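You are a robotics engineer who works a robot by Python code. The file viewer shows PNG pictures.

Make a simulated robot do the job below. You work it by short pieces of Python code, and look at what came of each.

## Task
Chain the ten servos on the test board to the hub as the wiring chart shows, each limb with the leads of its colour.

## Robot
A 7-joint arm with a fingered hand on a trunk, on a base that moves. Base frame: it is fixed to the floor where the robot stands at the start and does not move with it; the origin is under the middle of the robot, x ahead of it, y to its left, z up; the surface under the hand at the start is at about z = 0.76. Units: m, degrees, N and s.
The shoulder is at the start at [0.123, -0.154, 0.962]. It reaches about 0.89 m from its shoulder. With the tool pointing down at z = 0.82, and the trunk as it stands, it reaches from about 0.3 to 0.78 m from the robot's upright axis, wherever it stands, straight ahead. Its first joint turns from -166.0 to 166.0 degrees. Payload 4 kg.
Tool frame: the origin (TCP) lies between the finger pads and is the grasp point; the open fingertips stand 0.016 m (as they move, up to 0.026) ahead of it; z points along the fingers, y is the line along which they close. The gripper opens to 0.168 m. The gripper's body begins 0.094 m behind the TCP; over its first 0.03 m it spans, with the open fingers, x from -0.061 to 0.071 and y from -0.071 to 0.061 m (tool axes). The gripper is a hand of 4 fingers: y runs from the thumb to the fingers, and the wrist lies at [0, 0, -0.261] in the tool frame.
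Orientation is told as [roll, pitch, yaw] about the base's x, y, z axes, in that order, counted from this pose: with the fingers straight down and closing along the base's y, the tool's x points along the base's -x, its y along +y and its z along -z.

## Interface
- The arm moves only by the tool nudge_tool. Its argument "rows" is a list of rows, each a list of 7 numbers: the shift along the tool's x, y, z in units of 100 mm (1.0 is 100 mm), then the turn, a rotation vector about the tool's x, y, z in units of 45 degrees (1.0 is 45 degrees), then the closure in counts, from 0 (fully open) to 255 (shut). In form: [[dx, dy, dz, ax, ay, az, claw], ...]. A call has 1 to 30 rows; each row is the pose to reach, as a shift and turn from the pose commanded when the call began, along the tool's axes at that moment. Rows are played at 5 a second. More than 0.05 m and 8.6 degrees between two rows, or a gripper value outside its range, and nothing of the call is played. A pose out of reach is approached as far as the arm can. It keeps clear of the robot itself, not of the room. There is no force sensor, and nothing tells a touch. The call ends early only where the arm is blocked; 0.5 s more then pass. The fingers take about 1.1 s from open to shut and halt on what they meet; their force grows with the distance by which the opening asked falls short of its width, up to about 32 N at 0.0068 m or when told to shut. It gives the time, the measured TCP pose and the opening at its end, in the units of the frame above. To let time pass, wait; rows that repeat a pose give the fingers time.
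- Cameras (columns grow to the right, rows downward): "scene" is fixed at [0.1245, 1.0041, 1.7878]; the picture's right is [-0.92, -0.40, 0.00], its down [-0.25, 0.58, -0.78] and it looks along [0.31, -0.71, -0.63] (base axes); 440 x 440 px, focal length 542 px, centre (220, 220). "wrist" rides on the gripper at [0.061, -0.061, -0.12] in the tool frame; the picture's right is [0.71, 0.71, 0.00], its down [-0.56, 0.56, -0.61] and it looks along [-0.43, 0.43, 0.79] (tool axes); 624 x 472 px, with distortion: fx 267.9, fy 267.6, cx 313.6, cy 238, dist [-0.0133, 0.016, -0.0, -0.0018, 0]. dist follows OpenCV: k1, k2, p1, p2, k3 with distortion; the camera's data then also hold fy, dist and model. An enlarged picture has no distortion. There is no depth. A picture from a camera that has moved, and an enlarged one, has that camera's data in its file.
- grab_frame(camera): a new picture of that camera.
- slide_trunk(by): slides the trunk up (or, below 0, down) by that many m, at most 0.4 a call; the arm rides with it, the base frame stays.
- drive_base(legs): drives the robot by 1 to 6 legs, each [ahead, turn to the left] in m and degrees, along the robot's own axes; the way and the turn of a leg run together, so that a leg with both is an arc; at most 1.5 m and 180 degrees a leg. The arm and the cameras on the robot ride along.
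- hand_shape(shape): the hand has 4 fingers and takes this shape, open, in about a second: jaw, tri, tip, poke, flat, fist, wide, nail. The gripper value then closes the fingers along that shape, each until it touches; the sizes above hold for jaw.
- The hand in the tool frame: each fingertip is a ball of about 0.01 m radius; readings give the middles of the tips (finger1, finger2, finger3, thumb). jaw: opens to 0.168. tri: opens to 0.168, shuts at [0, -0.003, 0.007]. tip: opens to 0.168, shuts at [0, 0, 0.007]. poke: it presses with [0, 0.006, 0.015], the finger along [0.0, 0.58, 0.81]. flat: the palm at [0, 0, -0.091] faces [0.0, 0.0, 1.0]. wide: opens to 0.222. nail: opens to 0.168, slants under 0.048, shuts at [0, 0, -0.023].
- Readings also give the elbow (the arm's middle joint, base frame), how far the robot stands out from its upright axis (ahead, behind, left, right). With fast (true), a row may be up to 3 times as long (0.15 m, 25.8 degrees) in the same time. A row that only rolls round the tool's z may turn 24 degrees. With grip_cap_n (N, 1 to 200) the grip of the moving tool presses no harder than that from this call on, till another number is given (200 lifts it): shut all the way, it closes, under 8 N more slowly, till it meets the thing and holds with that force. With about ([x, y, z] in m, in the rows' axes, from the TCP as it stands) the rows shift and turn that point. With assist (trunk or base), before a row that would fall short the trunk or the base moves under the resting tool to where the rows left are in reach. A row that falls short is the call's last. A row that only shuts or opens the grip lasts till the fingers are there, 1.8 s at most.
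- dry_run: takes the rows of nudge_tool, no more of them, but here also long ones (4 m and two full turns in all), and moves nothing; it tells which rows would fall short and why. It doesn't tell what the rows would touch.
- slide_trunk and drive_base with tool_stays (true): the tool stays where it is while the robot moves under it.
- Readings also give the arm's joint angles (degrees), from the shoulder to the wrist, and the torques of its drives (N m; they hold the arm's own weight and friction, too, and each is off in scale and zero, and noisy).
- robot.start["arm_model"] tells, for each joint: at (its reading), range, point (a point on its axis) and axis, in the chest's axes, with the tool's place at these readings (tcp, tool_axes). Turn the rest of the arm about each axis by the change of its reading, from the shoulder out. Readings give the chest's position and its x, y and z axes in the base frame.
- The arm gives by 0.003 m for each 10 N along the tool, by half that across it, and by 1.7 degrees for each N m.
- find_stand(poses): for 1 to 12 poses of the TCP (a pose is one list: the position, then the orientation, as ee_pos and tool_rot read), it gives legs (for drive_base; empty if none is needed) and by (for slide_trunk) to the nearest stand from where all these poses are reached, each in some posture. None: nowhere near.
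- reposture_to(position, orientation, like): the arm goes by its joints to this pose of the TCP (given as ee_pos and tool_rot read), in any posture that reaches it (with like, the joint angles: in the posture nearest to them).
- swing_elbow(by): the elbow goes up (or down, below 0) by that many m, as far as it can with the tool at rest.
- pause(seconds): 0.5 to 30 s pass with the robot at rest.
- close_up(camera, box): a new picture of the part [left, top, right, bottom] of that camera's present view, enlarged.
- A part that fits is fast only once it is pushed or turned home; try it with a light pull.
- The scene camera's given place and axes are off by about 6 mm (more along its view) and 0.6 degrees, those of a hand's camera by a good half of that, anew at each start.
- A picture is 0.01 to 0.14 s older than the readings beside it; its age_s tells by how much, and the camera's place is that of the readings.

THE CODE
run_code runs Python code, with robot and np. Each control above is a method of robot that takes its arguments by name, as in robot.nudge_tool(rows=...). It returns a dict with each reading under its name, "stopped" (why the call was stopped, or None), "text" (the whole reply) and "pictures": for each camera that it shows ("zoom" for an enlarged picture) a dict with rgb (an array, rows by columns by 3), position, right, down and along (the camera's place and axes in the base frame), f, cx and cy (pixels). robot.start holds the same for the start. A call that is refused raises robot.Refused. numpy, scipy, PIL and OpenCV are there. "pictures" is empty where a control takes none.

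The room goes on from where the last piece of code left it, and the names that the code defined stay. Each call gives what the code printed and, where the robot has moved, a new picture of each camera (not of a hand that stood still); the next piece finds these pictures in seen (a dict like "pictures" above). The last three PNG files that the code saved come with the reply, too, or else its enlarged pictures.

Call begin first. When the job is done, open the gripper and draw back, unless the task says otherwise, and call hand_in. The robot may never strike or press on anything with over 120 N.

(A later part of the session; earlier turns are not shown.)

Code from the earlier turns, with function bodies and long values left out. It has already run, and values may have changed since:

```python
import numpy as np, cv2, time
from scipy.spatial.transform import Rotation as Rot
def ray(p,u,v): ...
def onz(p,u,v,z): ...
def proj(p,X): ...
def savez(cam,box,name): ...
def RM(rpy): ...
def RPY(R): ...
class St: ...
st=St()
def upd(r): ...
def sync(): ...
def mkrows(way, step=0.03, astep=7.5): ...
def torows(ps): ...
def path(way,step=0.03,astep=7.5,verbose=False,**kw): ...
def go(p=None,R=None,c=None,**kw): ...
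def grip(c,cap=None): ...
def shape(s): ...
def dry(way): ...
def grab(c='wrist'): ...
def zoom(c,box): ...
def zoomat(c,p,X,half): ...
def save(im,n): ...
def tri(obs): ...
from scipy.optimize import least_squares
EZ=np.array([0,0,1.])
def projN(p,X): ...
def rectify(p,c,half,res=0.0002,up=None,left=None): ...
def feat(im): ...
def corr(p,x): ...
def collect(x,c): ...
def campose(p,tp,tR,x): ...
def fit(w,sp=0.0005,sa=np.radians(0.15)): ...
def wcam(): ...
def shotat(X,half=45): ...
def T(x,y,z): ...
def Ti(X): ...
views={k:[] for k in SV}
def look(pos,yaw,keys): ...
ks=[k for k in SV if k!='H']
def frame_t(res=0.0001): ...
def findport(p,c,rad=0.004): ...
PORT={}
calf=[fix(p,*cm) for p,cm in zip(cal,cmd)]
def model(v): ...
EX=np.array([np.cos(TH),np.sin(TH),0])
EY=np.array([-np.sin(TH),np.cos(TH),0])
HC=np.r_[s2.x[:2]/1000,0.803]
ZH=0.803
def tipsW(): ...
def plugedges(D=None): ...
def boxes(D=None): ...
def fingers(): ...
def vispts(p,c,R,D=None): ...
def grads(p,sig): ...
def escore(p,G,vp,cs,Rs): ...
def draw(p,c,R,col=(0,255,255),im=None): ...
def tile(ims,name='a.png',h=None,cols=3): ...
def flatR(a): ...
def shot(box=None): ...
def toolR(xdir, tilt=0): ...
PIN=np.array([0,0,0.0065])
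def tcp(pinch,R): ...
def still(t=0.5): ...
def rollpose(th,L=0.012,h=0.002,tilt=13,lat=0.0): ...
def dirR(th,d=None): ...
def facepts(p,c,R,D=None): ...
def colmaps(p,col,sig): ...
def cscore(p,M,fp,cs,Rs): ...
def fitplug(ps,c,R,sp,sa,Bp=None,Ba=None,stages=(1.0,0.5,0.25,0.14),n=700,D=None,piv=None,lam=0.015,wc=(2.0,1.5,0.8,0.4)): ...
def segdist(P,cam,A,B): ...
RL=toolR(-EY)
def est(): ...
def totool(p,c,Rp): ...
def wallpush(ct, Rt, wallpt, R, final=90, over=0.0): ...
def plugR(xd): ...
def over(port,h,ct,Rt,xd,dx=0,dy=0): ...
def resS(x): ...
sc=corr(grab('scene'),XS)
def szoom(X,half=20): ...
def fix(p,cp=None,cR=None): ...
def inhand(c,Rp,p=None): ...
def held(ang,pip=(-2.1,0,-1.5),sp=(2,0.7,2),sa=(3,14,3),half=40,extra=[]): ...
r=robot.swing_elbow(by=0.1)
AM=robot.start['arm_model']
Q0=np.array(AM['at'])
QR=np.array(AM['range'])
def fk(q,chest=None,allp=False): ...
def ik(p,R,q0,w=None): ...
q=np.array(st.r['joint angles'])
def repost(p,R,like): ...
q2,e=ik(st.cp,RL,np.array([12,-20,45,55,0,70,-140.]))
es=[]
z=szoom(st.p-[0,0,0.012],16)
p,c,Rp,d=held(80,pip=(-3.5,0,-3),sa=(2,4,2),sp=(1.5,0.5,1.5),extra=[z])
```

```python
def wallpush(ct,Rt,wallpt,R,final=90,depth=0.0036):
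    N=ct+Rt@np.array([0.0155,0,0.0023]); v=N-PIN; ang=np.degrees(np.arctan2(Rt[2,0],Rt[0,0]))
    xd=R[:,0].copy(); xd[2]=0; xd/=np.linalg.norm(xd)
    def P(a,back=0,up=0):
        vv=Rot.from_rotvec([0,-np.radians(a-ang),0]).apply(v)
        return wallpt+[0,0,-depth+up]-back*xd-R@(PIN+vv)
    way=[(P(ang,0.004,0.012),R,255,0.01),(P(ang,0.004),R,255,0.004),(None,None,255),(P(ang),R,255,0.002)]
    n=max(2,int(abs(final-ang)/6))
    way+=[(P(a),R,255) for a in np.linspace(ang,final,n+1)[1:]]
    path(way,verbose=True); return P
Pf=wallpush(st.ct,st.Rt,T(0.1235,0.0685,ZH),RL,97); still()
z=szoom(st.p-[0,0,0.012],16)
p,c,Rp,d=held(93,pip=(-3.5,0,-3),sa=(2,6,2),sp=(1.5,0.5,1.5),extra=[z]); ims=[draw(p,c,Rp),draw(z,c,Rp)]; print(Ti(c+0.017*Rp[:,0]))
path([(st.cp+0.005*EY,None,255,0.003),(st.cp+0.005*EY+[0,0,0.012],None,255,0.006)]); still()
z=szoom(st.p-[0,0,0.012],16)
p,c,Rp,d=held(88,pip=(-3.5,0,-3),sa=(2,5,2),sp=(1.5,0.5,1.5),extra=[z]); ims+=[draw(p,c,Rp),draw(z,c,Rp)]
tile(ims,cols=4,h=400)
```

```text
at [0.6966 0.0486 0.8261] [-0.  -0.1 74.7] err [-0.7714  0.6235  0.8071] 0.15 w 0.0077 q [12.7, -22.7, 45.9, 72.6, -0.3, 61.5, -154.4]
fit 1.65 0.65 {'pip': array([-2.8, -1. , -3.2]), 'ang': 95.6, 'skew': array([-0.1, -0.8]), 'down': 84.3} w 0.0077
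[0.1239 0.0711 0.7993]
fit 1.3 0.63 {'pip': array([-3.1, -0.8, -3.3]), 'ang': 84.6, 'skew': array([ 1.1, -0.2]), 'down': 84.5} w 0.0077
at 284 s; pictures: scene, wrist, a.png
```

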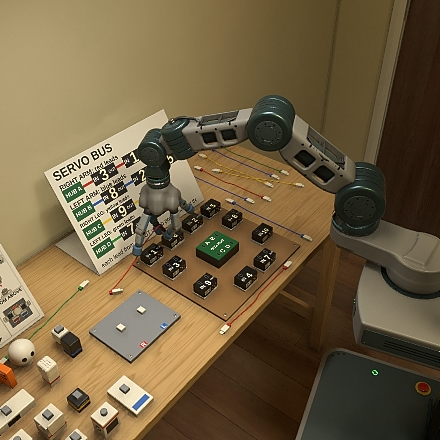

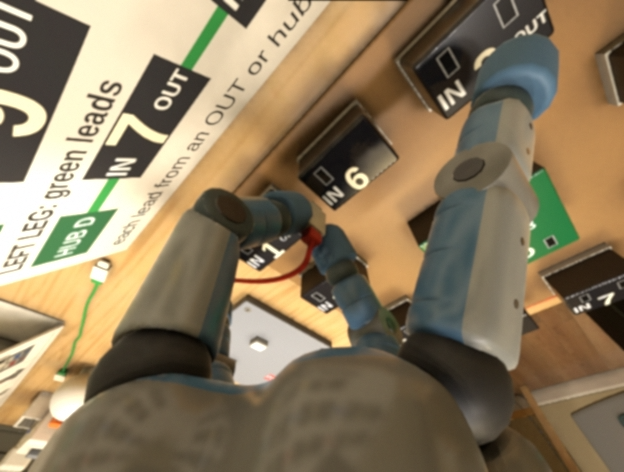

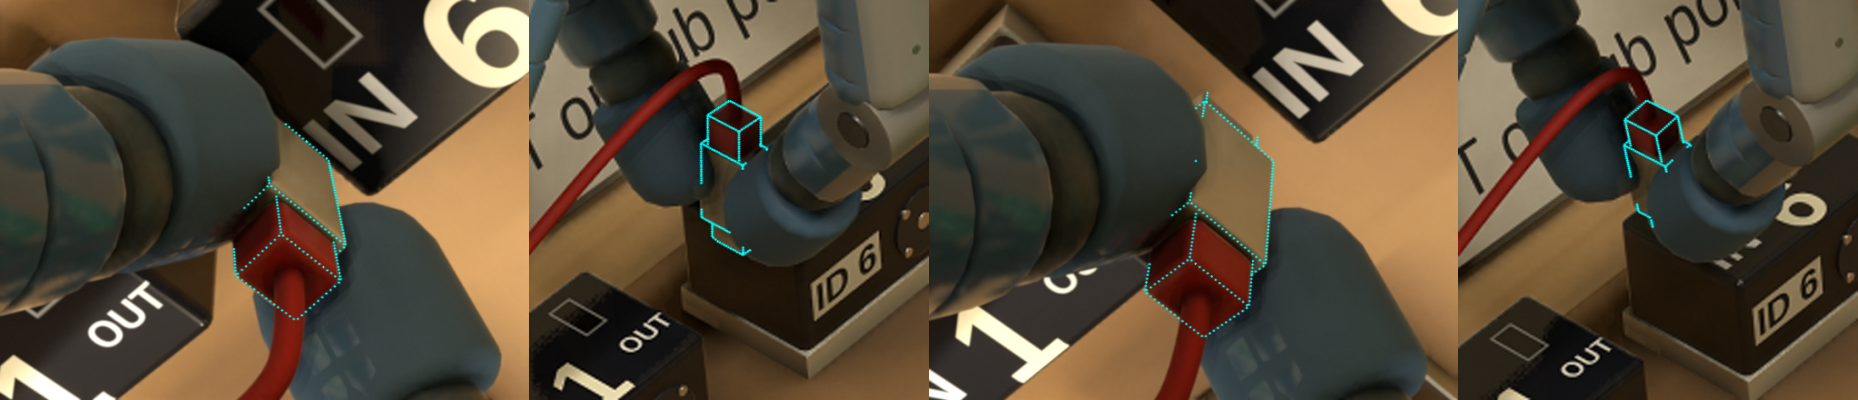

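```python
def owner(port): return 'H' if port in 'ABCD' else port[:-1]
def printfeat(im):
    g=im.astype(np.float32).min(2); g=cv2.GaussianBlur(g,(0,0),1.0); return g-cv2.GaussianBlur(g,(0,0),7)
REF={}
for k in ks:
    p=views[k][0]; X,m=findport(p,PORT[k+'i'],0.004); q=dict(p); q['position']=p['position']+(PORT[k+'i']-X)
    cen=PORT[k+'i']-0.0135*EY-0.008*EX; im,XG=rectify(q,cen,0.03,0.00015); d=XG-cen
    REF[k]=(cen,printfeat(im),(abs(d@EX)<0.0155)&(abs(d@EY)<0.0255),0.03)
p=calf[16]; q=dict(p); q['position']=p['position']+np.mean([PORT[k]-findport(p,PORT[k],0.004)[0] for k in 'ABCD'],0)
im,XG=rectify(q,HC,0.045,0.00015); d=XG-HC; REF['H']=(HC,printfeat(im),(abs(d@EX)<0.036)&(abs(d@EY)<0.041),0.045)
def register(p,k,plug=None,rad=0.003,quiet=False):
    cen,F,Mk,half=REF[k]; im,XG=rectify(p,cen,half,0.00015); f=printfeat(im)
    ok=cv2.erode((im.sum(2)>0).astype(np.uint8),np.ones((15,15)))>0
    sub=XG[::8,::8].reshape(-1,3); vis=np.ones(len(sub),bool); occ=list(p.get('occ',[]))
    if plug is not None: occ.append((plug[0]+0.013*plug[1][:,0],plug[0]-0.014*plug[1][:,0],0.0065))
    for A,B,r in occ: vis&=segdist(sub,p['position'],A,B)>r+0.001
    vis=cv2.resize(vis.reshape(XG[::8,::8].shape[:2]).astype(np.uint8),f.shape[::-1],interpolation=cv2.INTER_NEAREST)>0
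    m=(ok&vis&Mk).astype(np.float32); n=int(rad/0.00015); Fp=np.pad(F*Mk,n)
    num=cv2.matchTemplate(Fp,f*m,cv2.TM_CCORR); den=np.sqrt(np.maximum(cv2.matchTemplate(Fp*Fp,m,cv2.TM_CCORR),1)*((f*m)**2).sum()+1e-6)
    cc=num/den; _,mx,_,(u,v)=cv2.minMaxLoc(cc); sh=-(v-n)*0.00015*EX-(u-n)*0.00015*EY
    if not quiet: print('reg',k,round(mx,2),np.round([sh@EX*1000,sh@EY*1000],2),'area',int(m.sum()*0.0225))
    q=dict(p)
    if mx>0.55 and m.sum()*0.0225>60:
        q['position']=p['position']+sh; q['tp']=p['tp']+sh; q['occ']=[(A+sh,B+sh,r) for A,B,r in p.get('occ',[])]
    return q
def measure(port,usescene=True,sp=(0.8,0.8,0.8),sa=(1.5,3,1.5),half=48):
    c0=st.p+st.R@st.ct; R0=st.R@st.Rt
    p=shotat(c0+0.012*R0[:,0]+0.004*R0[:,2],half); c0=p['tp']+p['tR']@st.ct; R0=p['tR']@st.Rt
    p=register(p,owner(port),(c0,R0)); c0=p['tp']+p['tR']@st.ct
    ps=[p]+([szoom(c0,16)] if usescene else [])
    c,Rp,s_,x=fitplug(ps,c0,R0,sp,sa,Bp=R0,stages=(0.7,0.4,0.2,0.14))
    tip=c+0.017*Rp[:,0]; e=(Ti(tip)-Ti(PORT[port]))*1000; A=np.stack([EX,EY,EZ])@Rp
    st.e=e; st.lean=np.degrees(A[:2,0]); st.yawerr=np.degrees(np.arctan(A[1,1]/A[0,1])); st.m=(p,c,Rp)
    st.ct,st.Rt=totool(p,c,Rp); st.d=inhand(c,Rp,p)
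    print(port,'fit',round(s_,2),round(st.cc,2),'tip-port',np.round(e,1),'axis lean',np.round(st.lean,1),'yaw',round(st.yawerr,1),st.d,'w',st.w)
    out=[]
    for q in ps:
        im=draw(q,c,Rp); pts=projN(q,np.array([PORT[port]+a*0.0058*EX+b*0.0034*EY for a,b in((1,1),(1,-1),(-1,-1),(-1,1))]))
        for u,v in pts: cv2.circle(im,(int(u),int(v)),2,(255,0,255),-1)
        out.append(im)
    return out
def aim(port,h,xd,lean=0):
    R=plugR(xd)@Rot.from_rotvec([0,-np.radians(lean),0]).as_matrix()@st.Rt.T
    return PORT[port]+[0,0,h]-R@(st.ct+0.017*st.Rt[:,0]),R
pp,R=aim('6i',0.003,-EY,1.5); print(RPY(R),Ti(pp)); path([(pp+[0,0,0.005],R,255),(pp,R,255,0.003)],step=0.006,astep=3,verbose=True); still()
tile(measure('6i'))
```

```text
[-1.1324 -3.8668 74.462 ] [0.1311 0.0588 0.8325]
at [0.7019 0.0327 0.8342] [-0.9 -4.  74.1] err [ 0.5324 -0.7884  1.6861] 0.44 w 0.0077 q [15.3, -21.7, 43.9, 74.9, -6.3, 58.5, -152.4]
reg 6 0.87 [-1.2 -0.3] area 1151
6i fit 1.29 0.72 tip-port [ 0.3 -0.5  3.6] axis lean [ 0.7 -1.9] yaw 0.1 {'pip': array([-3.7, -0.5, -2.9]), 'ang': 84.1, 'skew': array([ 0.5, -0.6]), 'down': 88.0} w 0.0077
at 286 s; pictures: scene, wrist, a.png
```

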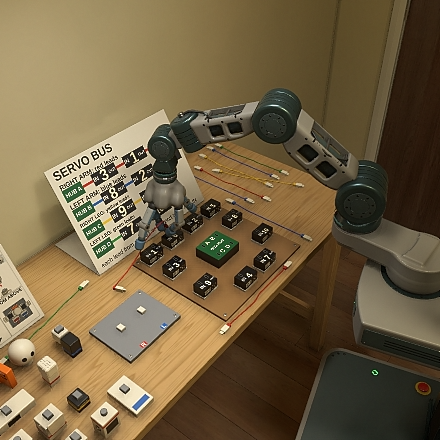

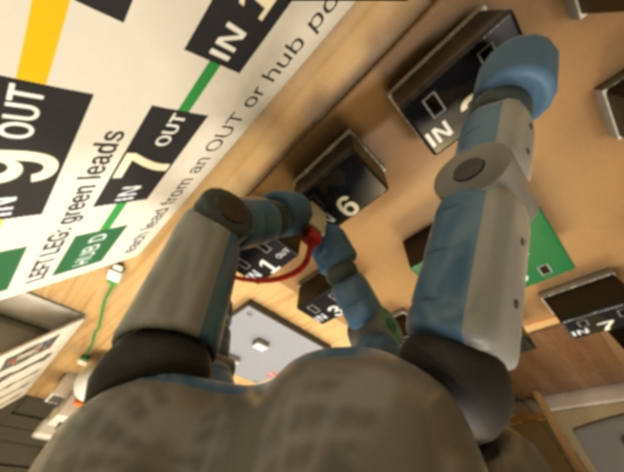

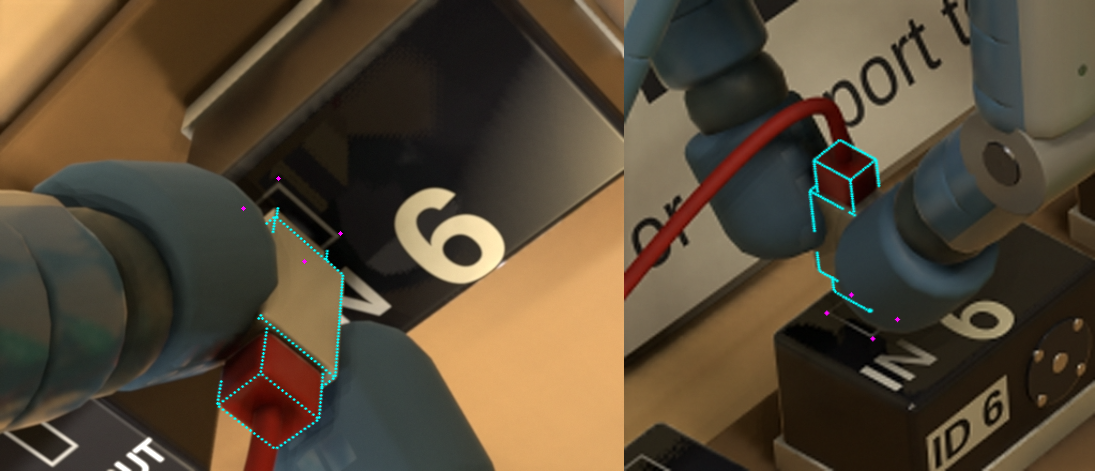

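```python
def nudge_to(h,gain=1.0,step=0.002):
    dv=-gain*(st.e[0]*EX+st.e[1]*EY)/1000; dz=(h-st.e[2])/1000
    path([(st.cp+dv,None,255),(st.cp+dv+[0,0,dz],None,255,step)]); still()
    print('  err',np.round((st.p-st.cp)*1000,1))
nudge_to(0.8); ims=measure('6i')
nudge_to(-3,0.7); ims+=measure('6i')
tile(ims,cols=4,h=400)
```

```text
err [ 0.6 -0.8  1.1]
reg 6 0.89 [ 0.15 -0.6 ] area 1114
6i fit 1.4 0.68 tip-port [-0.2 -0.   0.7] axis lean [-0.3 -1.3] yaw -0.2 {'pip': array([-3.9, -0.3, -2.8]), 'ang': 84.7, 'skew': array([ 1.3, -0.3]), 'down': 88.6} w 0.0077
  err [ 0.5 -0.2  1.5]
reg 6 0.83 [-0.75  0.3 ] area 1102
6i fit 1.48 0.65 tip-port [-0.5  0.2 -1.6] axis lean [-0.2 -3.9] yaw -0.2 {'pip': array([-2.7, -0.7, -3.3]), 'ang': 82.1, 'skew': array([ 1.3, -0.3]), 'down': 86.1} w 0.0077
at 289 s; pictures: scene, wrist, a.png
```

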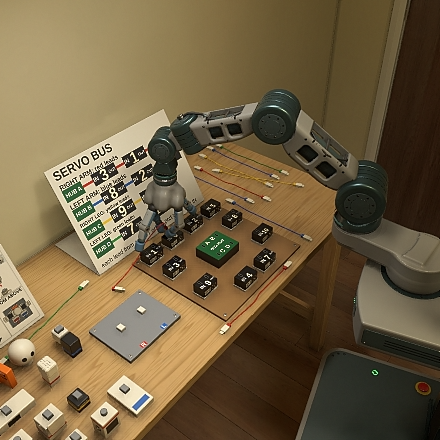

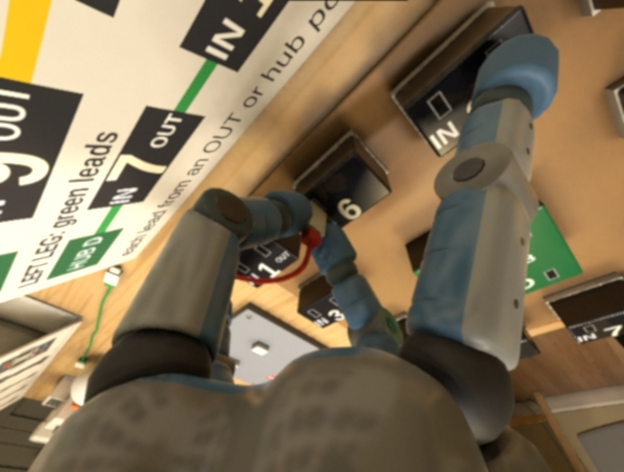

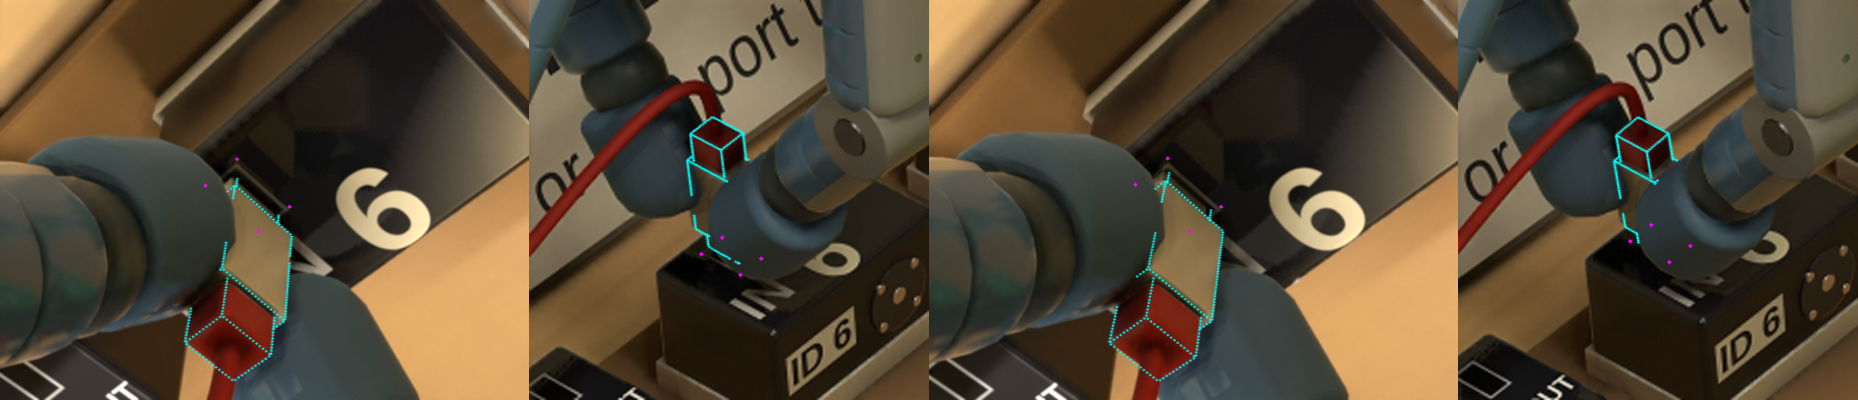

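```python
go(st.cp-0.0012*EY+0.0003*EX); grip(255,cap=16); still(); ims=measure('6i'); print(st.tips.ravel())
go(st.cp-[0,0,0.002]); still(); print((st.p-st.cp)*1000); measure('6i')
go(st.cp-[0,0,0.002]); still(); print((st.p-st.cp)*1000); ims+=measure('6i'); print(st.tips.ravel(),tipsW()[:,2])
tile(ims,cols=4,h=400)
```

```text
reg 6 0.85 [-0.6  -0.15] area 1083
6i fit 1.5 0.61 tip-port [-0.6  0.3 -1.8] axis lean [ 0.1 -1.8] yaw -0.6 {'pip': array([-2.2, -0.9, -3.3]), 'ang': 84.2, 'skew': array([1.1, 0.2]), 'down': 88.2} w 0.0084
[ 0.1106 -0.0005 -0.0009  0.0009  0.0125  0.0065 -0.0967 -0.0004  0.0053  0.     -0.0104  0.005 ]
[-0.5848  1.3065  2.287 ]
reg 6 0.85 [-0.6  -0.15] area 1083
6i fit 1.48 0.6 tip-port [-0.6  0.4 -1.9] axis lean [ 0.6 -1.9] yaw -0.6 {'pip': array([-2.1, -0.9, -3.3]), 'ang': 84.1, 'skew': array([0.7, 0.2]), 'down': 88.1} w 0.0085
[-0.6848  1.0065  2.987 ]
reg 6 0.89 [0.  0.6] area 1068
6i fit 1.55 0.57 tip-port [-0.7  0.3 -2.7] axis lean [ 0.  -2.4] yaw -0.7 {'pip': array([-1.5, -0.9, -3.5]), 'ang': 83.5, 'skew': array([1.2, 0.3]), 'down': 87.6} w 0.0085
[ 0.1106 -0.0005 -0.0009  0.0009  0.0125  0.0065 -0.0967 -0.0004  0.0053  0.     -0.0104  0.005 ] [0.818  0.8182 0.8266 0.8202]
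at 292 s; pictures: scene, wrist, a.png
```

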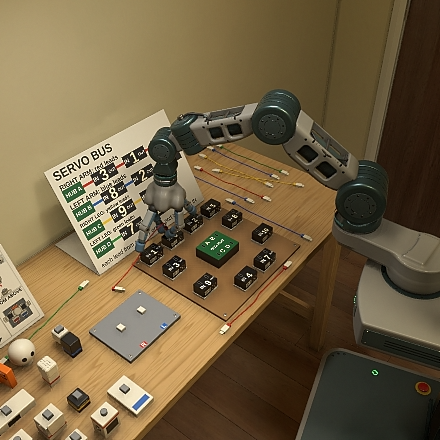

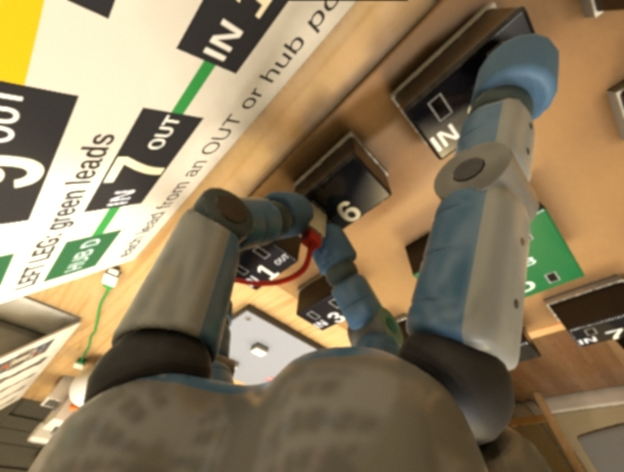

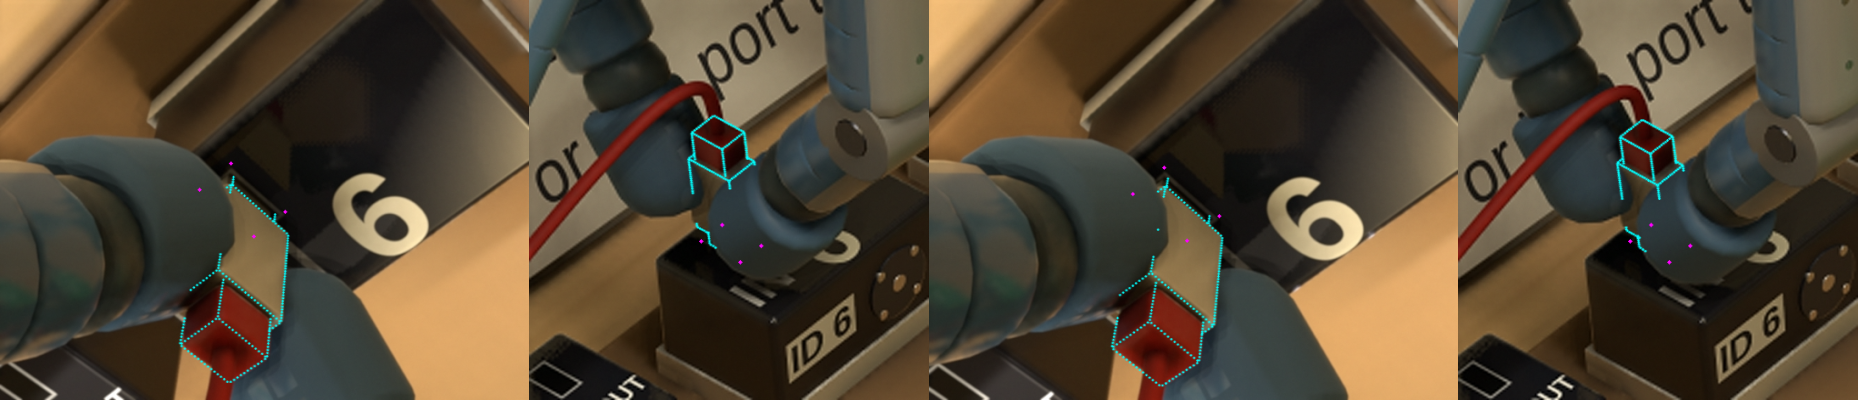

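```python
for i in range(5):
    go(st.cp-[0,0,0.0015]); still(); e=(st.p-st.cp)*1000; print(np.round(e,1),np.round(tipsW()[:,2],4)); ims=measure('6i')
    if e[2]>6.5 or st.e[2]<-6.7: break
tile(ims,cols=4)
```

```text
[1.2 1.6 4.8] [0.8183 0.8185 0.8269 0.8205]
reg 6 0.84 [-1.2  -0.45] area 1085
6i fit 1.51 0.72 tip-port [-0.9  0.3 -2.7] axis lean [ 0.5 -5.2] yaw -0.2 {'pip': array([-1.9, -0.4, -3.1]), 'ang': 80.7, 'skew': array([ 0.7, -0.2]), 'down': 84.8} w 0.0087
[1.3 1.8 6.1] [0.8181 0.8183 0.8267 0.8203]
reg 6 0.83 [-1.2 -0.6] area 1083
6i fit 1.49 0.72 tip-port [-0.9  0.2 -2.9] axis lean [ 0.6 -5.8] yaw -0.1 {'pip': array([-1.9, -0.3, -3. ]), 'ang': 80.1, 'skew': array([ 0.7, -0.4]), 'down': 84.1} w 0.0088
[-0.1  2.2  6.4] [0.8169 0.8171 0.8255 0.8193]
reg 6 0.88 [-0.15 -0.45] area 1095
6i fit 1.5 0.66 tip-port [-1.1  0.4 -3.1] axis lean [ 0.9 -6.7] yaw -0.3 {'pip': array([-1. , -0.5, -3.3]), 'ang': 79.2, 'skew': array([ 0.3, -0. ]), 'down': 83.2} w 0.0096
[1.2 1.  4.9] [0.8139 0.8154 0.8225 0.8159]
reg 6 0.83 [-0.75 -0.3 ] area 1058
6i fit 1.52 0.65 tip-port [-0.8  0.  -7.2] axis lean [ 0.2 -4.2] yaw -0.5 {'pip': array([-1.8, -0.1, -3. ]), 'ang': 81.8, 'skew': array([1., 0.]), 'down': 85.8} w 0.0095
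at 296 s; pictures: scene, wrist, a.png
```

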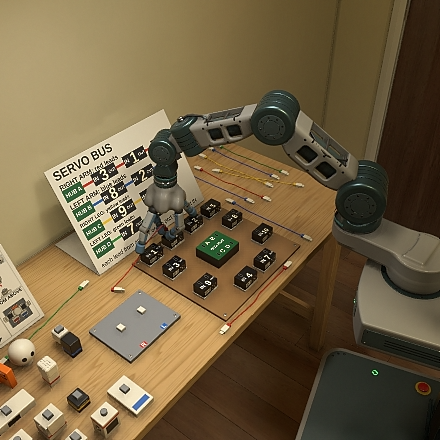

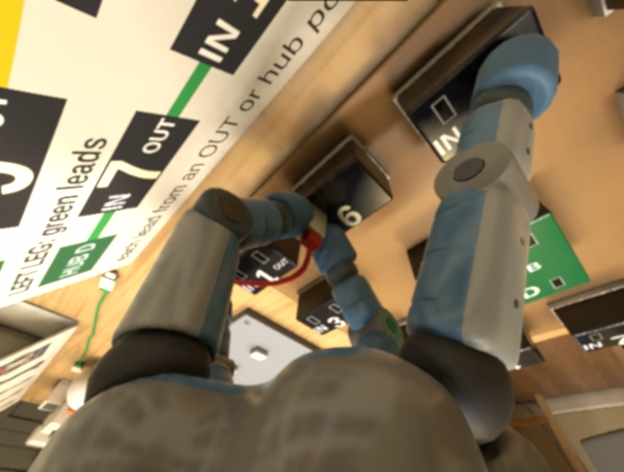

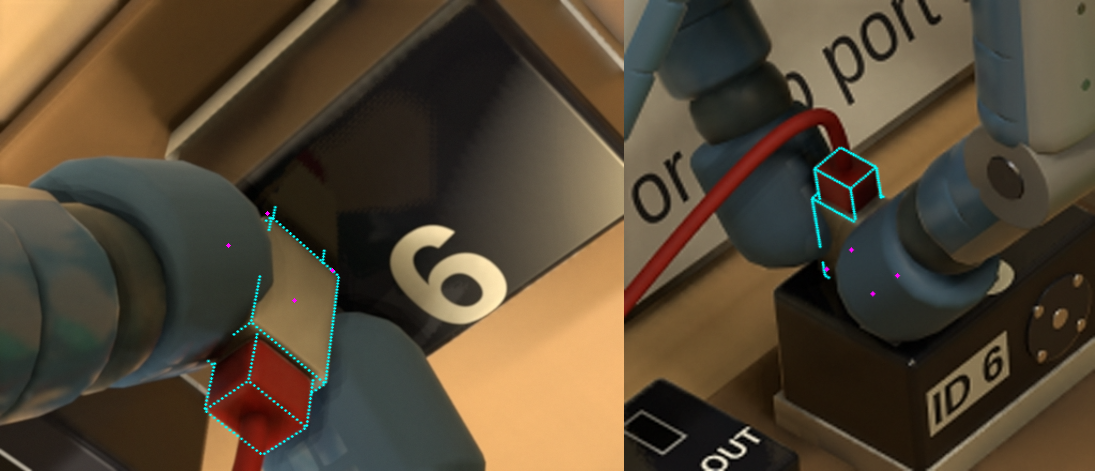

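```python
go(st.cp-0.001*EY); still(); measure('6i')
go(st.cp+[0,0,0.005],step=0.002); still(); print((st.p-st.cp)*1000); measure('6i')
go(st.cp+[0,0,0.0035],step=0.002); still(); print((st.p-st.cp)*1000); measure('6i')
go(st.cp-[0,0,0.002],step=0.002); grip(215); still(); print(st.w,st.tips.ravel())
go(st.cp+[0,0,0.03],step=0.006); go(st.cp+[0,0,0.09],step=0.015); still(1)
z=szoom(PORT['6i']+[0,0,0.012],16); c,Rp,s_,x=fitplug([z],PORT['6i']+[0,0,0.010],plugR(-EY),[0.3,0.3,1.5],[2,3,3],stages=(0.7,0.4,0.2,0.14)); print(x,s_)
tile([draw(z,c,Rp),szoom(T(0.12,0.15,0.81),55)])
```

```text
reg 6 0.82 [-0.75 -0.3 ] area 1071
6i fit 1.6 0.68 tip-port [-0.9  0.1 -7.4] axis lean [-1.2 -3.6] yaw -0.3 {'pip': array([-1.6, -0.4, -3. ]), 'ang': 82.4, 'skew': array([ 2.4, -0.3]), 'down': 86.2} w 0.0102
[0.3809 1.0706 0.587 ]
reg 6 0.84 [-0.15  0.3 ] area 1046
6i fit 1.49 0.6 tip-port [-1.   0.2 -7.4] axis lean [-2.3  0. ] yaw -0.6 {'pip': array([-2.4, -0.7, -3. ]), 'ang': 86.0, 'skew': array([3.3, 0.3]), 'down': 87.7} w 0.0101
[ 0.2809  0.9706 -2.213 ]
reg 6 0.85 [-0.  -0.3] area 1057
6i fit 1.46 0.62 tip-port [-0.9  0.2 -7.2] axis lean [-2.2  1.7] yaw -0.9 {'pip': array([-3.1, -0.7, -3. ]), 'ang': 87.7, 'skew': array([3.2, 0.5]), 'down': 87.2} w 0.01
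0.0249 [ 0.1245 -0.0008 -0.0136 -0.0001  0.0223  0.0066 -0.1239 -0.0006 -0.0128  0.0004 -0.022   0.0076]
[ 0.2832  0.1604  0.4355 -0.1828 -0.6412  0.3102] 1.3980500548090173
at 306 s; pictures: scene, wrist, a.png
```

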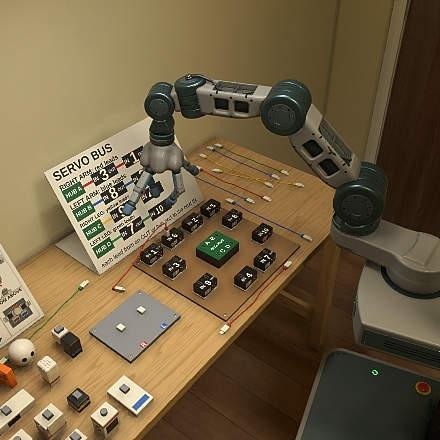

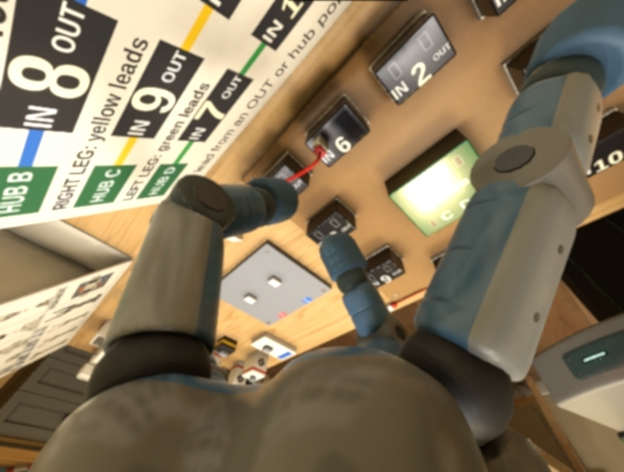

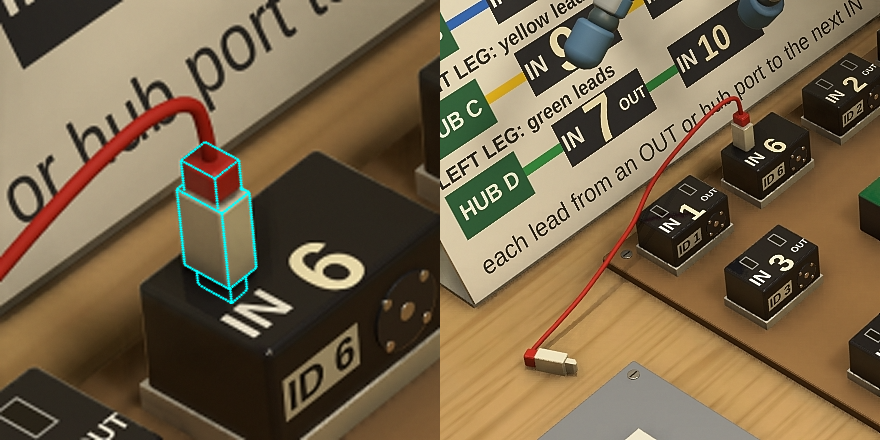

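```python
def findplug(p,X0,rad=0.02,z=0.764,side=False,yaw0=None):
    # coarse search of a lying plug by colour, then fine fit
    M=colmaps(p,st.col,0.0008*p['f']/np.linalg.norm(p['position']-X0)); best=[]
    g=np.arange(-rad,rad+1e-9,0.002); G=np.array([[X0[0]+a,X0[1]+b,z] for a in g for b in g])
    for yw in (np.arange(0,360,10) if yaw0 is None else yaw0+np.arange(-40,41,8)):
        R0=flatR([np.cos(np.radians(yw)),np.sin(np.radians(yw)),0])
        if side: R0=R0@Rot.from_rotvec([np.pi/2,0,0]).as_matrix()
        P,W,K=facepts(dict(p,occ=[]),np.r_[X0[:2],z],R0); W=W*np.where(K,1.8,1)
        s_,w_=cscore(p,M,(P,W,K),G,np.repeat(R0[None],len(G),0)); i=np.argmax(s_); best.append((s_[i]/w_,yw,G[i],R0))
    s_,yw,c,R0=max(best,key=lambda b:b[0])
    c,Rp,s2_,x=fitplug([p],c,R0,[2,2,0.2],[1.5,1.5,6],Ba=flatR(R0[:,0]))
    print('plug at',np.round(Ti(c),4),'heading in table frame',round(np.degrees(np.arctan2(Rp[:,0]@EY,Rp[:,0]@EX)),1),'fit',round(s_,2),round(s2_,2),round(st.cc,2)); st.fit=s2_
    return c,Rp
z=szoom(T(0.11,0.25,0.765),20); c,Rp=findplug(z,T(0.11,0.25,0.764),0.025); ims=[draw(z,c,Rp)]
go(T(Ti(c)[0]-0.02,Ti(c)[1],0.86),toolR(-EX-EY*0.7),200,verbose=True); still()
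a=shotat(c,45); c,Rp=findplug(a,c,0.006); ims.append(draw(a,c,Rp)); tile(ims)
```

```text
plug at [0.1201 0.2551 0.764 ] heading in table frame -159.4 fit 0.72 1.1 0.78
at [0.7228 0.2297 0.8601] [ 0.   0.  19.5] err [-0.894  -1.2602  0.1   ] 0.08 w 0.0343 q [-13.4, -7.5, 62.3, 35.9, 0.0, 81.9, -88.5]
plug at [0.1193 0.2557 0.764 ] heading in table frame -154.0 fit 0.1 0.9 0.4
at 309 s; pictures: scene, wrist, a.png
```

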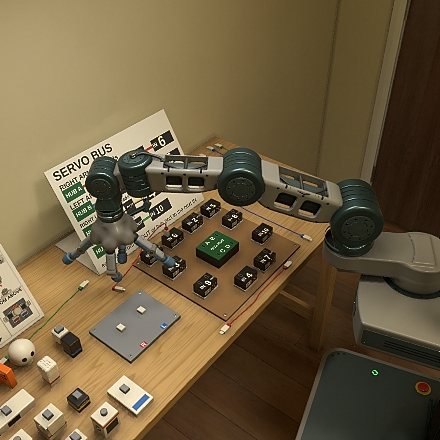

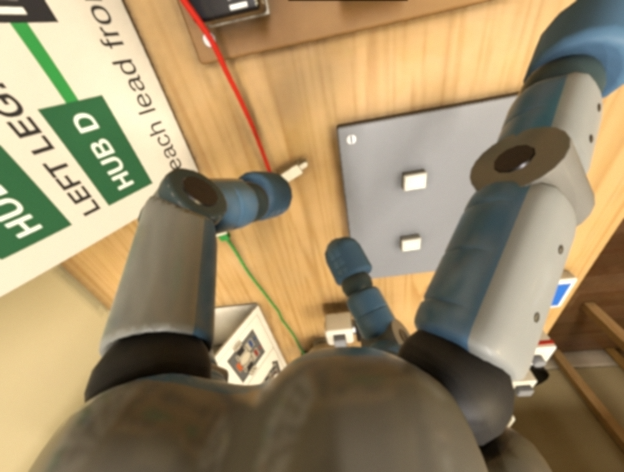

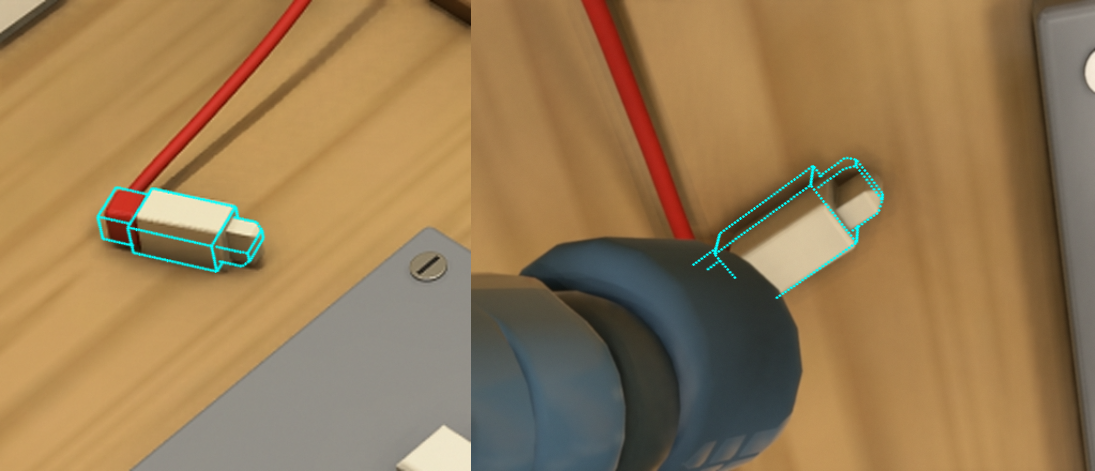

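```python
c,Rp=findplug(z,c,0.006,side=True); ims=[draw(z,c,Rp)]
c[2]=0.766; hd=Rp[:,0].copy(); R=toolR(hd); yv=R[:,1]
s0=c+0.034*yv
path([([s0[0],s0[1],0.82],R,238),([s0[0],s0[1],0.780],R,238,0.01)],verbose=True)
s1=c+0.016*yv
path([([s1[0],s1[1],0.780],R,238,0.004),([s1[0]+0.004*yv[0],s1[1]+0.004*yv[1],0.80],R,238,0.01)]); still()
ims.append(szoom(c,20)); tile(ims)
```

```text
plug at [0.1194 0.2545 0.764 ] heading in table frame -157.9 fit 0.77 1.72 0.9
STOP/short: None [-0.0055 -0.0107  0.0535] 4.394527272169252
time: 309.8
ee_pos: [0.7326, 0.2483, 0.8335]
tool_rot: [0.1, -0.2, 11.1]
grip_width: 0.02
shape: tip
fingertips: [[0.1237, 0.0001, -0.0124], [0.0007, 0.0138, 0.0039], [-0.1229, -0.0004, -0.0119], [-0.0004, -0.015, 0.0043]]
joint angles: [-22.3, 2.7, 74.0, 18.1, -1.0, 87.7, -80.6]
joint torques: [0.32, 0.11, -15.82, -7.75, -0.16, -0.09, -0.17]
elbow: [0.4623, 0.1503, 1.068]
out of reach, approached as far as the arm can: row 2 (row 2: the arm can't take that pose from this posture; short by 0.017 m and 4.0 degrees)
joints allow a turn about the tool's z of: [260.0, -100.0]
trunk travel left (down, up): [-0.52, 0.07]
robot x, y, heading: [0.0049, 0.0026, 0.2]
stands out: [0.868, 0.255, 0.317, 0.267]
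chest position: [0.001, -0.0003, 1.0311]
chest axes: [[1.0, -0.0001, -0.0002], [0.0001, 1.0, -0.0001], [0.0002, 0.0001, 1.0]]
Traceback (most recent call last):
  File "code48", line 5, in <module>
    path([([s0[0],s0[1],0.82],R,238),([s0[0],s0[1],0.780],R,238,0.01)],verbose=True)
    ~~~~^^^^^^^^^^^^^^^^^^^^^^^^^^^^^^^^^^^^^^^^^^^^^^^^^^^^^^^^^^^^^^^^^^^^^^^^^^^^
  File "code6", line 35, in path
    raise RuntimeError('stopped')
RuntimeError: stopped
at 310 s; pictures: scene, wrist
```

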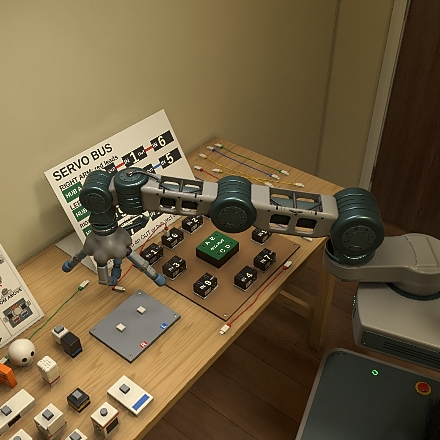

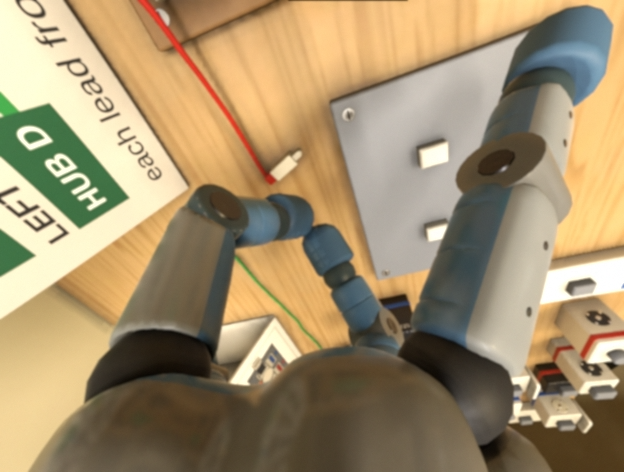

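```python
path([(st.cp+[0,0,0.04]-0.04*EX,None,238),(T(-0.05,0.15,0.97),RM([0,0,0]),238),([0.40,0.05,1.0],RM([0,0,0]),0)],verbose=True)
for uv in [(353,300),(357,325),(375,342),(410,352),(439,355),(365,265)]:
    print(uv,onz(sc,*uv,0.80),onz(sc,*uv,0.72))
for uv in [(328,350),(300,425),(420,375)]: print(uv,onz(sc,*uv,0.25))
go([0.30,0.20,1.05],RM([0,0,-120]),0,verbose=True)
a=shot(); save(a,'a.png')
```

```text
at [0.3987 0.0518 1.0004] [ 0.1 -0.1 -0.1] err [-1.3  1.8  0.4] 0.17 w 0.1571 q [-91.7, 110.5, 8.5, 93.0, -0.8, 78.5, -107.8]
(353, 300) [0.181  0.0686 0.8   ] [ 0.1855 -0.0078  0.72  ]
(357, 325) [0.1562 0.1412 0.8   ] [0.1587 0.0707 0.72  ]
(375, 342) [0.1093 0.174  0.8   ] [0.108  0.1062 0.72  ]
(410, 352) [0.0338 0.1721 0.8   ] [0.0263 0.1041 0.72  ]
(439, 355) [-0.0253  0.1563  0.8   ] [-0.0377  0.087   0.72  ]
(365, 265) [ 0.178  -0.0626  0.8   ] [ 0.1823 -0.1497  0.72  ]
(328, 350) [ 0.2425 -0.1969  0.25  ]
(300, 425) [0.2528 0.1076 0.25  ]
(420, 375) [-0.0607 -0.2138  0.25  ]
STOP/short: None [ 0.0061 -0.0053 -0.0034] 6.707711540511703
time: 317.7
ee_pos: [0.3061, 0.1947, 1.0466]
tool_rot: [0.1, -0.3, -113.3]
grip_width: 0.1668
shape: tip
fingertips: [[0.1238, 0.0002, -0.0125], [0.0003, 0.0934, 0.0068], [-0.1241, 0.0004, -0.0122], [0.0005, -0.0927, 0.0058]]
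joint angles: [-99.6, 91.8, -10.6, 105.0, 4.4, 85.7, 26.8]
joint torques: [1.16, 1.22, -5.37, -7.92, -0.13, 0.07, -0.14]
elbow: [0.0188, 0.1619, 1.2903]
out of reach, approached as far as the arm can: row 16 (row 16: the arm would meet the robot's body; short by 0.011 m and 7.0 degrees)
joints allow a turn about the tool's z of: [140.0, -100.0]
trunk travel left (down, up): [-0.515, 0.075]
robot x, y, heading: [0.0049, 0.0026, 0.2]
stands out: [0.406, 0.255, 0.324, 0.267]
chest position: [-0.0005, 0.0011, 1.0296]
chest axes: [[1.0, 0.0, 0.0], [0.0, 1.0, -0.0002], [0.0, 0.0002, 1.0]]
Traceback (most recent call last):
  File "code49", line 6, in <module>
    go([0.30,0.20,1.05],RM([0,0,-120]),0,verbose=True)
    ~~^^^^^^^^^^^^^^^^^^^^^^^^^^^^^^^^^^^^^^^^^^^^^^^^
  File "code6", line 38, in go
    def go(p=None,R=None,c=None,**kw): return path([(p,R,c)],**kw)
                                              ~~~~^^^^^^^^^^^^^^^^
  File "code6", line 35, in path
    raise RuntimeError('stopped')
RuntimeError: stopped
at 318 s; pictures: scene, wrist
```

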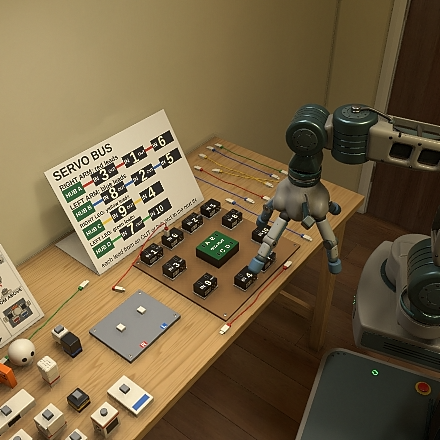

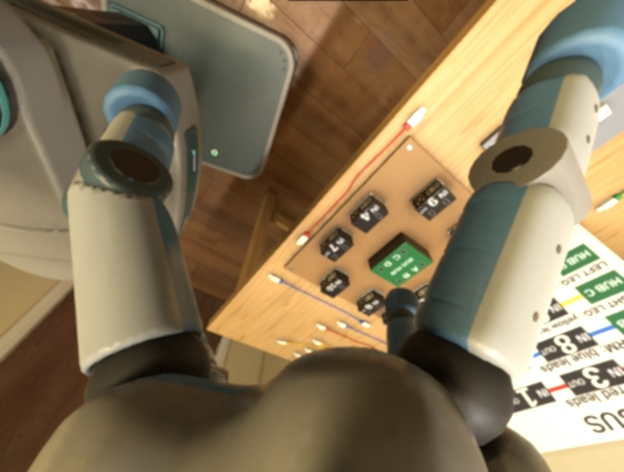

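```python
r=robot.drive_base(legs=[[0,60],[0.165,0],[0,-75.6]]); upd(r); print(r['text'])
st.cp=st.p.copy(); st.cR=st.R.copy(); print(Ti([*r['robot x, y, heading'][:2],0]),Ti(st.p))
```

```text
time: 325.0
ee_pos: [0.4278, 0.2528, 1.0463]
tool_rot: [0.0, -0.3, -128.3]
grip_width: 0.1668
shape: tip
fingertips: [[0.1238, 0.0002, -0.0125], [0.0003, 0.0934, 0.0068], [-0.1241, 0.0004, -0.0122], [0.0005, -0.0927, 0.0058]]
joint angles: [-99.5, 91.9, -10.8, 105.3, 4.0, 85.6, 26.8]
joint torques: [0.33, 0.95, -5.53, -7.83, 0.06, -0.03, -0.17]
elbow: [0.1435, 0.2959, 1.2961]
trunk travel left (down, up): [-0.513, 0.077]
robot x, y, heading: [0.0828, 0.1436, -14.8]
stands out: [0.405, 0.255, 0.323, 0.267]
chest position: [0.0831, 0.1456, 1.0298]
chest axes: [[0.9658, -0.2592, 0.0], [0.2592, 0.9658, -0.0002], [0.0, 0.0001, 1.0]]
[-0.4945  0.0006  0.    ] [-0.1909  0.1976  1.0463]
at 325 s; pictures: scene, wrist
```

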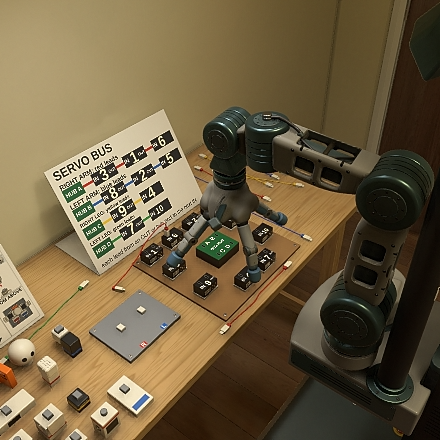

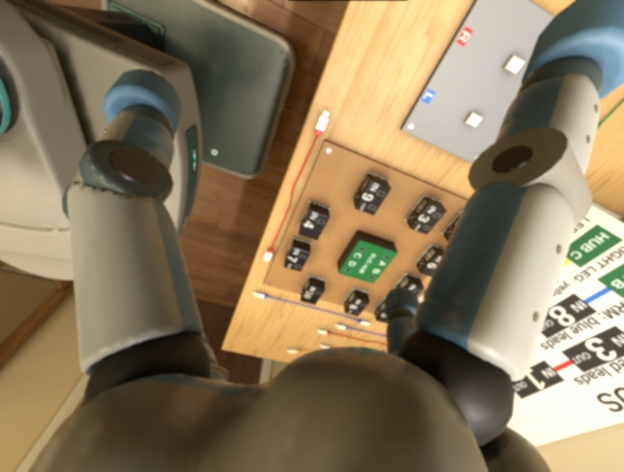

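```python
go(T(0.0,0.05,1.03),RM([0,0,-60]),0,verbose=True)
def planpost(p,R,like,show=True):
    q=np.array(st.r['joint angles']); q2,e=ik(p,R,np.array(like,float))
    dev=np.array([Ti(fk(q+(q2-q)*t)[0]) for t in np.linspace(0,1,15)])
    if show: print(np.round(q2,1),e,'range',dev.min(0),dev.max(0))
    return q2,e,dev
q2,e,dev=planpost(T(-0.02,0.0,1.03),RM([0,0,-60]),[50,-60,20,90,0,70,-20])
```

```text
at [0.5723 0.0595 1.0292] [  0.1  -0.3 -59.8] err [-0.3629 -0.2954 -0.8   ] 0.37 w 0.1668 q [-66.3, 82.7, 13.1, 81.3, -0.6, 85.4, -60.9]
[ 50.  -71.4   1.3  95.9  -0.1  82.8 -23.5] 1.5287636919836653e-06 range [-0.02  0.    1.03] [0.0866 0.0637 1.0314]
at 328 s; pictures: scene, wrist
```

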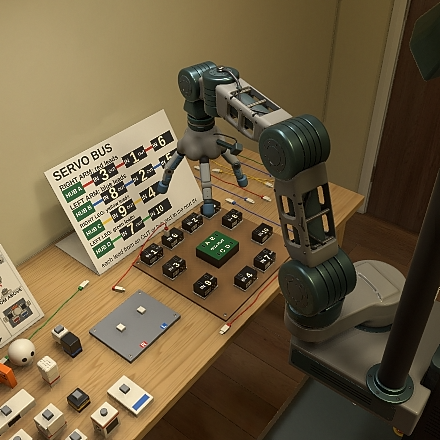

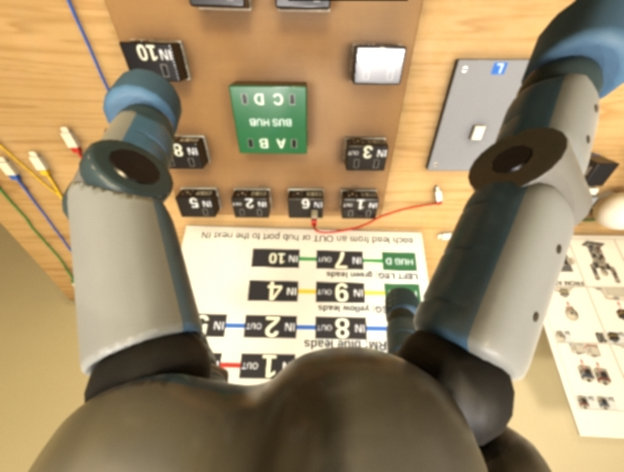

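```python
repost(T(-0.02,0.0,1.03),RM([0,0,-60]),q2)
for k,yw in (('H',-60),('H',-105),('9',-60),('10',-60),('8',-105),('3',-105),('H',0),('H',-150)):
    go(REF[k][0]+[0,0,0.085 if k!='H' else 0.07]-0.01*EX,RM([0,0,yw]),0); still()
    a=shotat(REF[k][0],70 if k=='H' else 45); register(a,k,rad=0.008); print('   ',np.round((st.p-st.cp)*1000,1),st.r['joint angles'])
```

```text
repost None [ 0.7041  0.0927 -0.2   ] [48.0, -68.9, 0.2, 97.1, -0.8, 82.8, -23.1] 332.5
reg H 0.93 [-0.6   0.45] area 5907
    [ 2.1 -0.7  1.5] [52.7, -73.8, 13.6, 112.7, -0.3, 53.8, -23.7]
reg H 0.97 [ 0.6  -0.15] area 5895
    [-0.8  0.2 -0.1] [49.4, -70.2, 11.7, 115.5, -0.1, 52.9, 20.9]
reg 9 0.93 [-1.05  0.  ] area 1585
    [0.4 0.  1.5] [38.6, -82.4, 7.0, 118.1, 0.2, 54.7, -1.2]
reg 10 0.96 [-1.5   0.15] area 1582
    [0.1 1.1 0.9] [68.9, -73.6, 3.1, 123.2, 0.0, 53.8, -40.2]
reg 8 0.95 [-0.45  0.6 ] area 1583
    [-1.2 -1.3  0.8] [56.3, -57.1, 17.2, 104.9, -0.3, 57.7, 1.1]
reg 3 0.94 [ 0.45 -0.6 ] area 1583
    [ 0.1  2.6 -0.4] [33.0, -65.5, 20.2, 100.3, 0.0, 59.3, 32.6]
reg H 0.91 [0.45 0.  ] area 5897
    [-1.1  0.1 -0.6] [51.2, -72.2, 12.7, 114.2, 0.0, 53.2, -84.0]
reg H 0.96 [0.3 0. ] area 5907
    [-0.  -0.8 -0.9] [47.7, -68.1, 11.0, 116.9, -0.1, 52.0, 65.6]
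at 355 s; pictures: scene, wrist, 494_zoom.png, 497_zoom.png, 500_zoom.png
```

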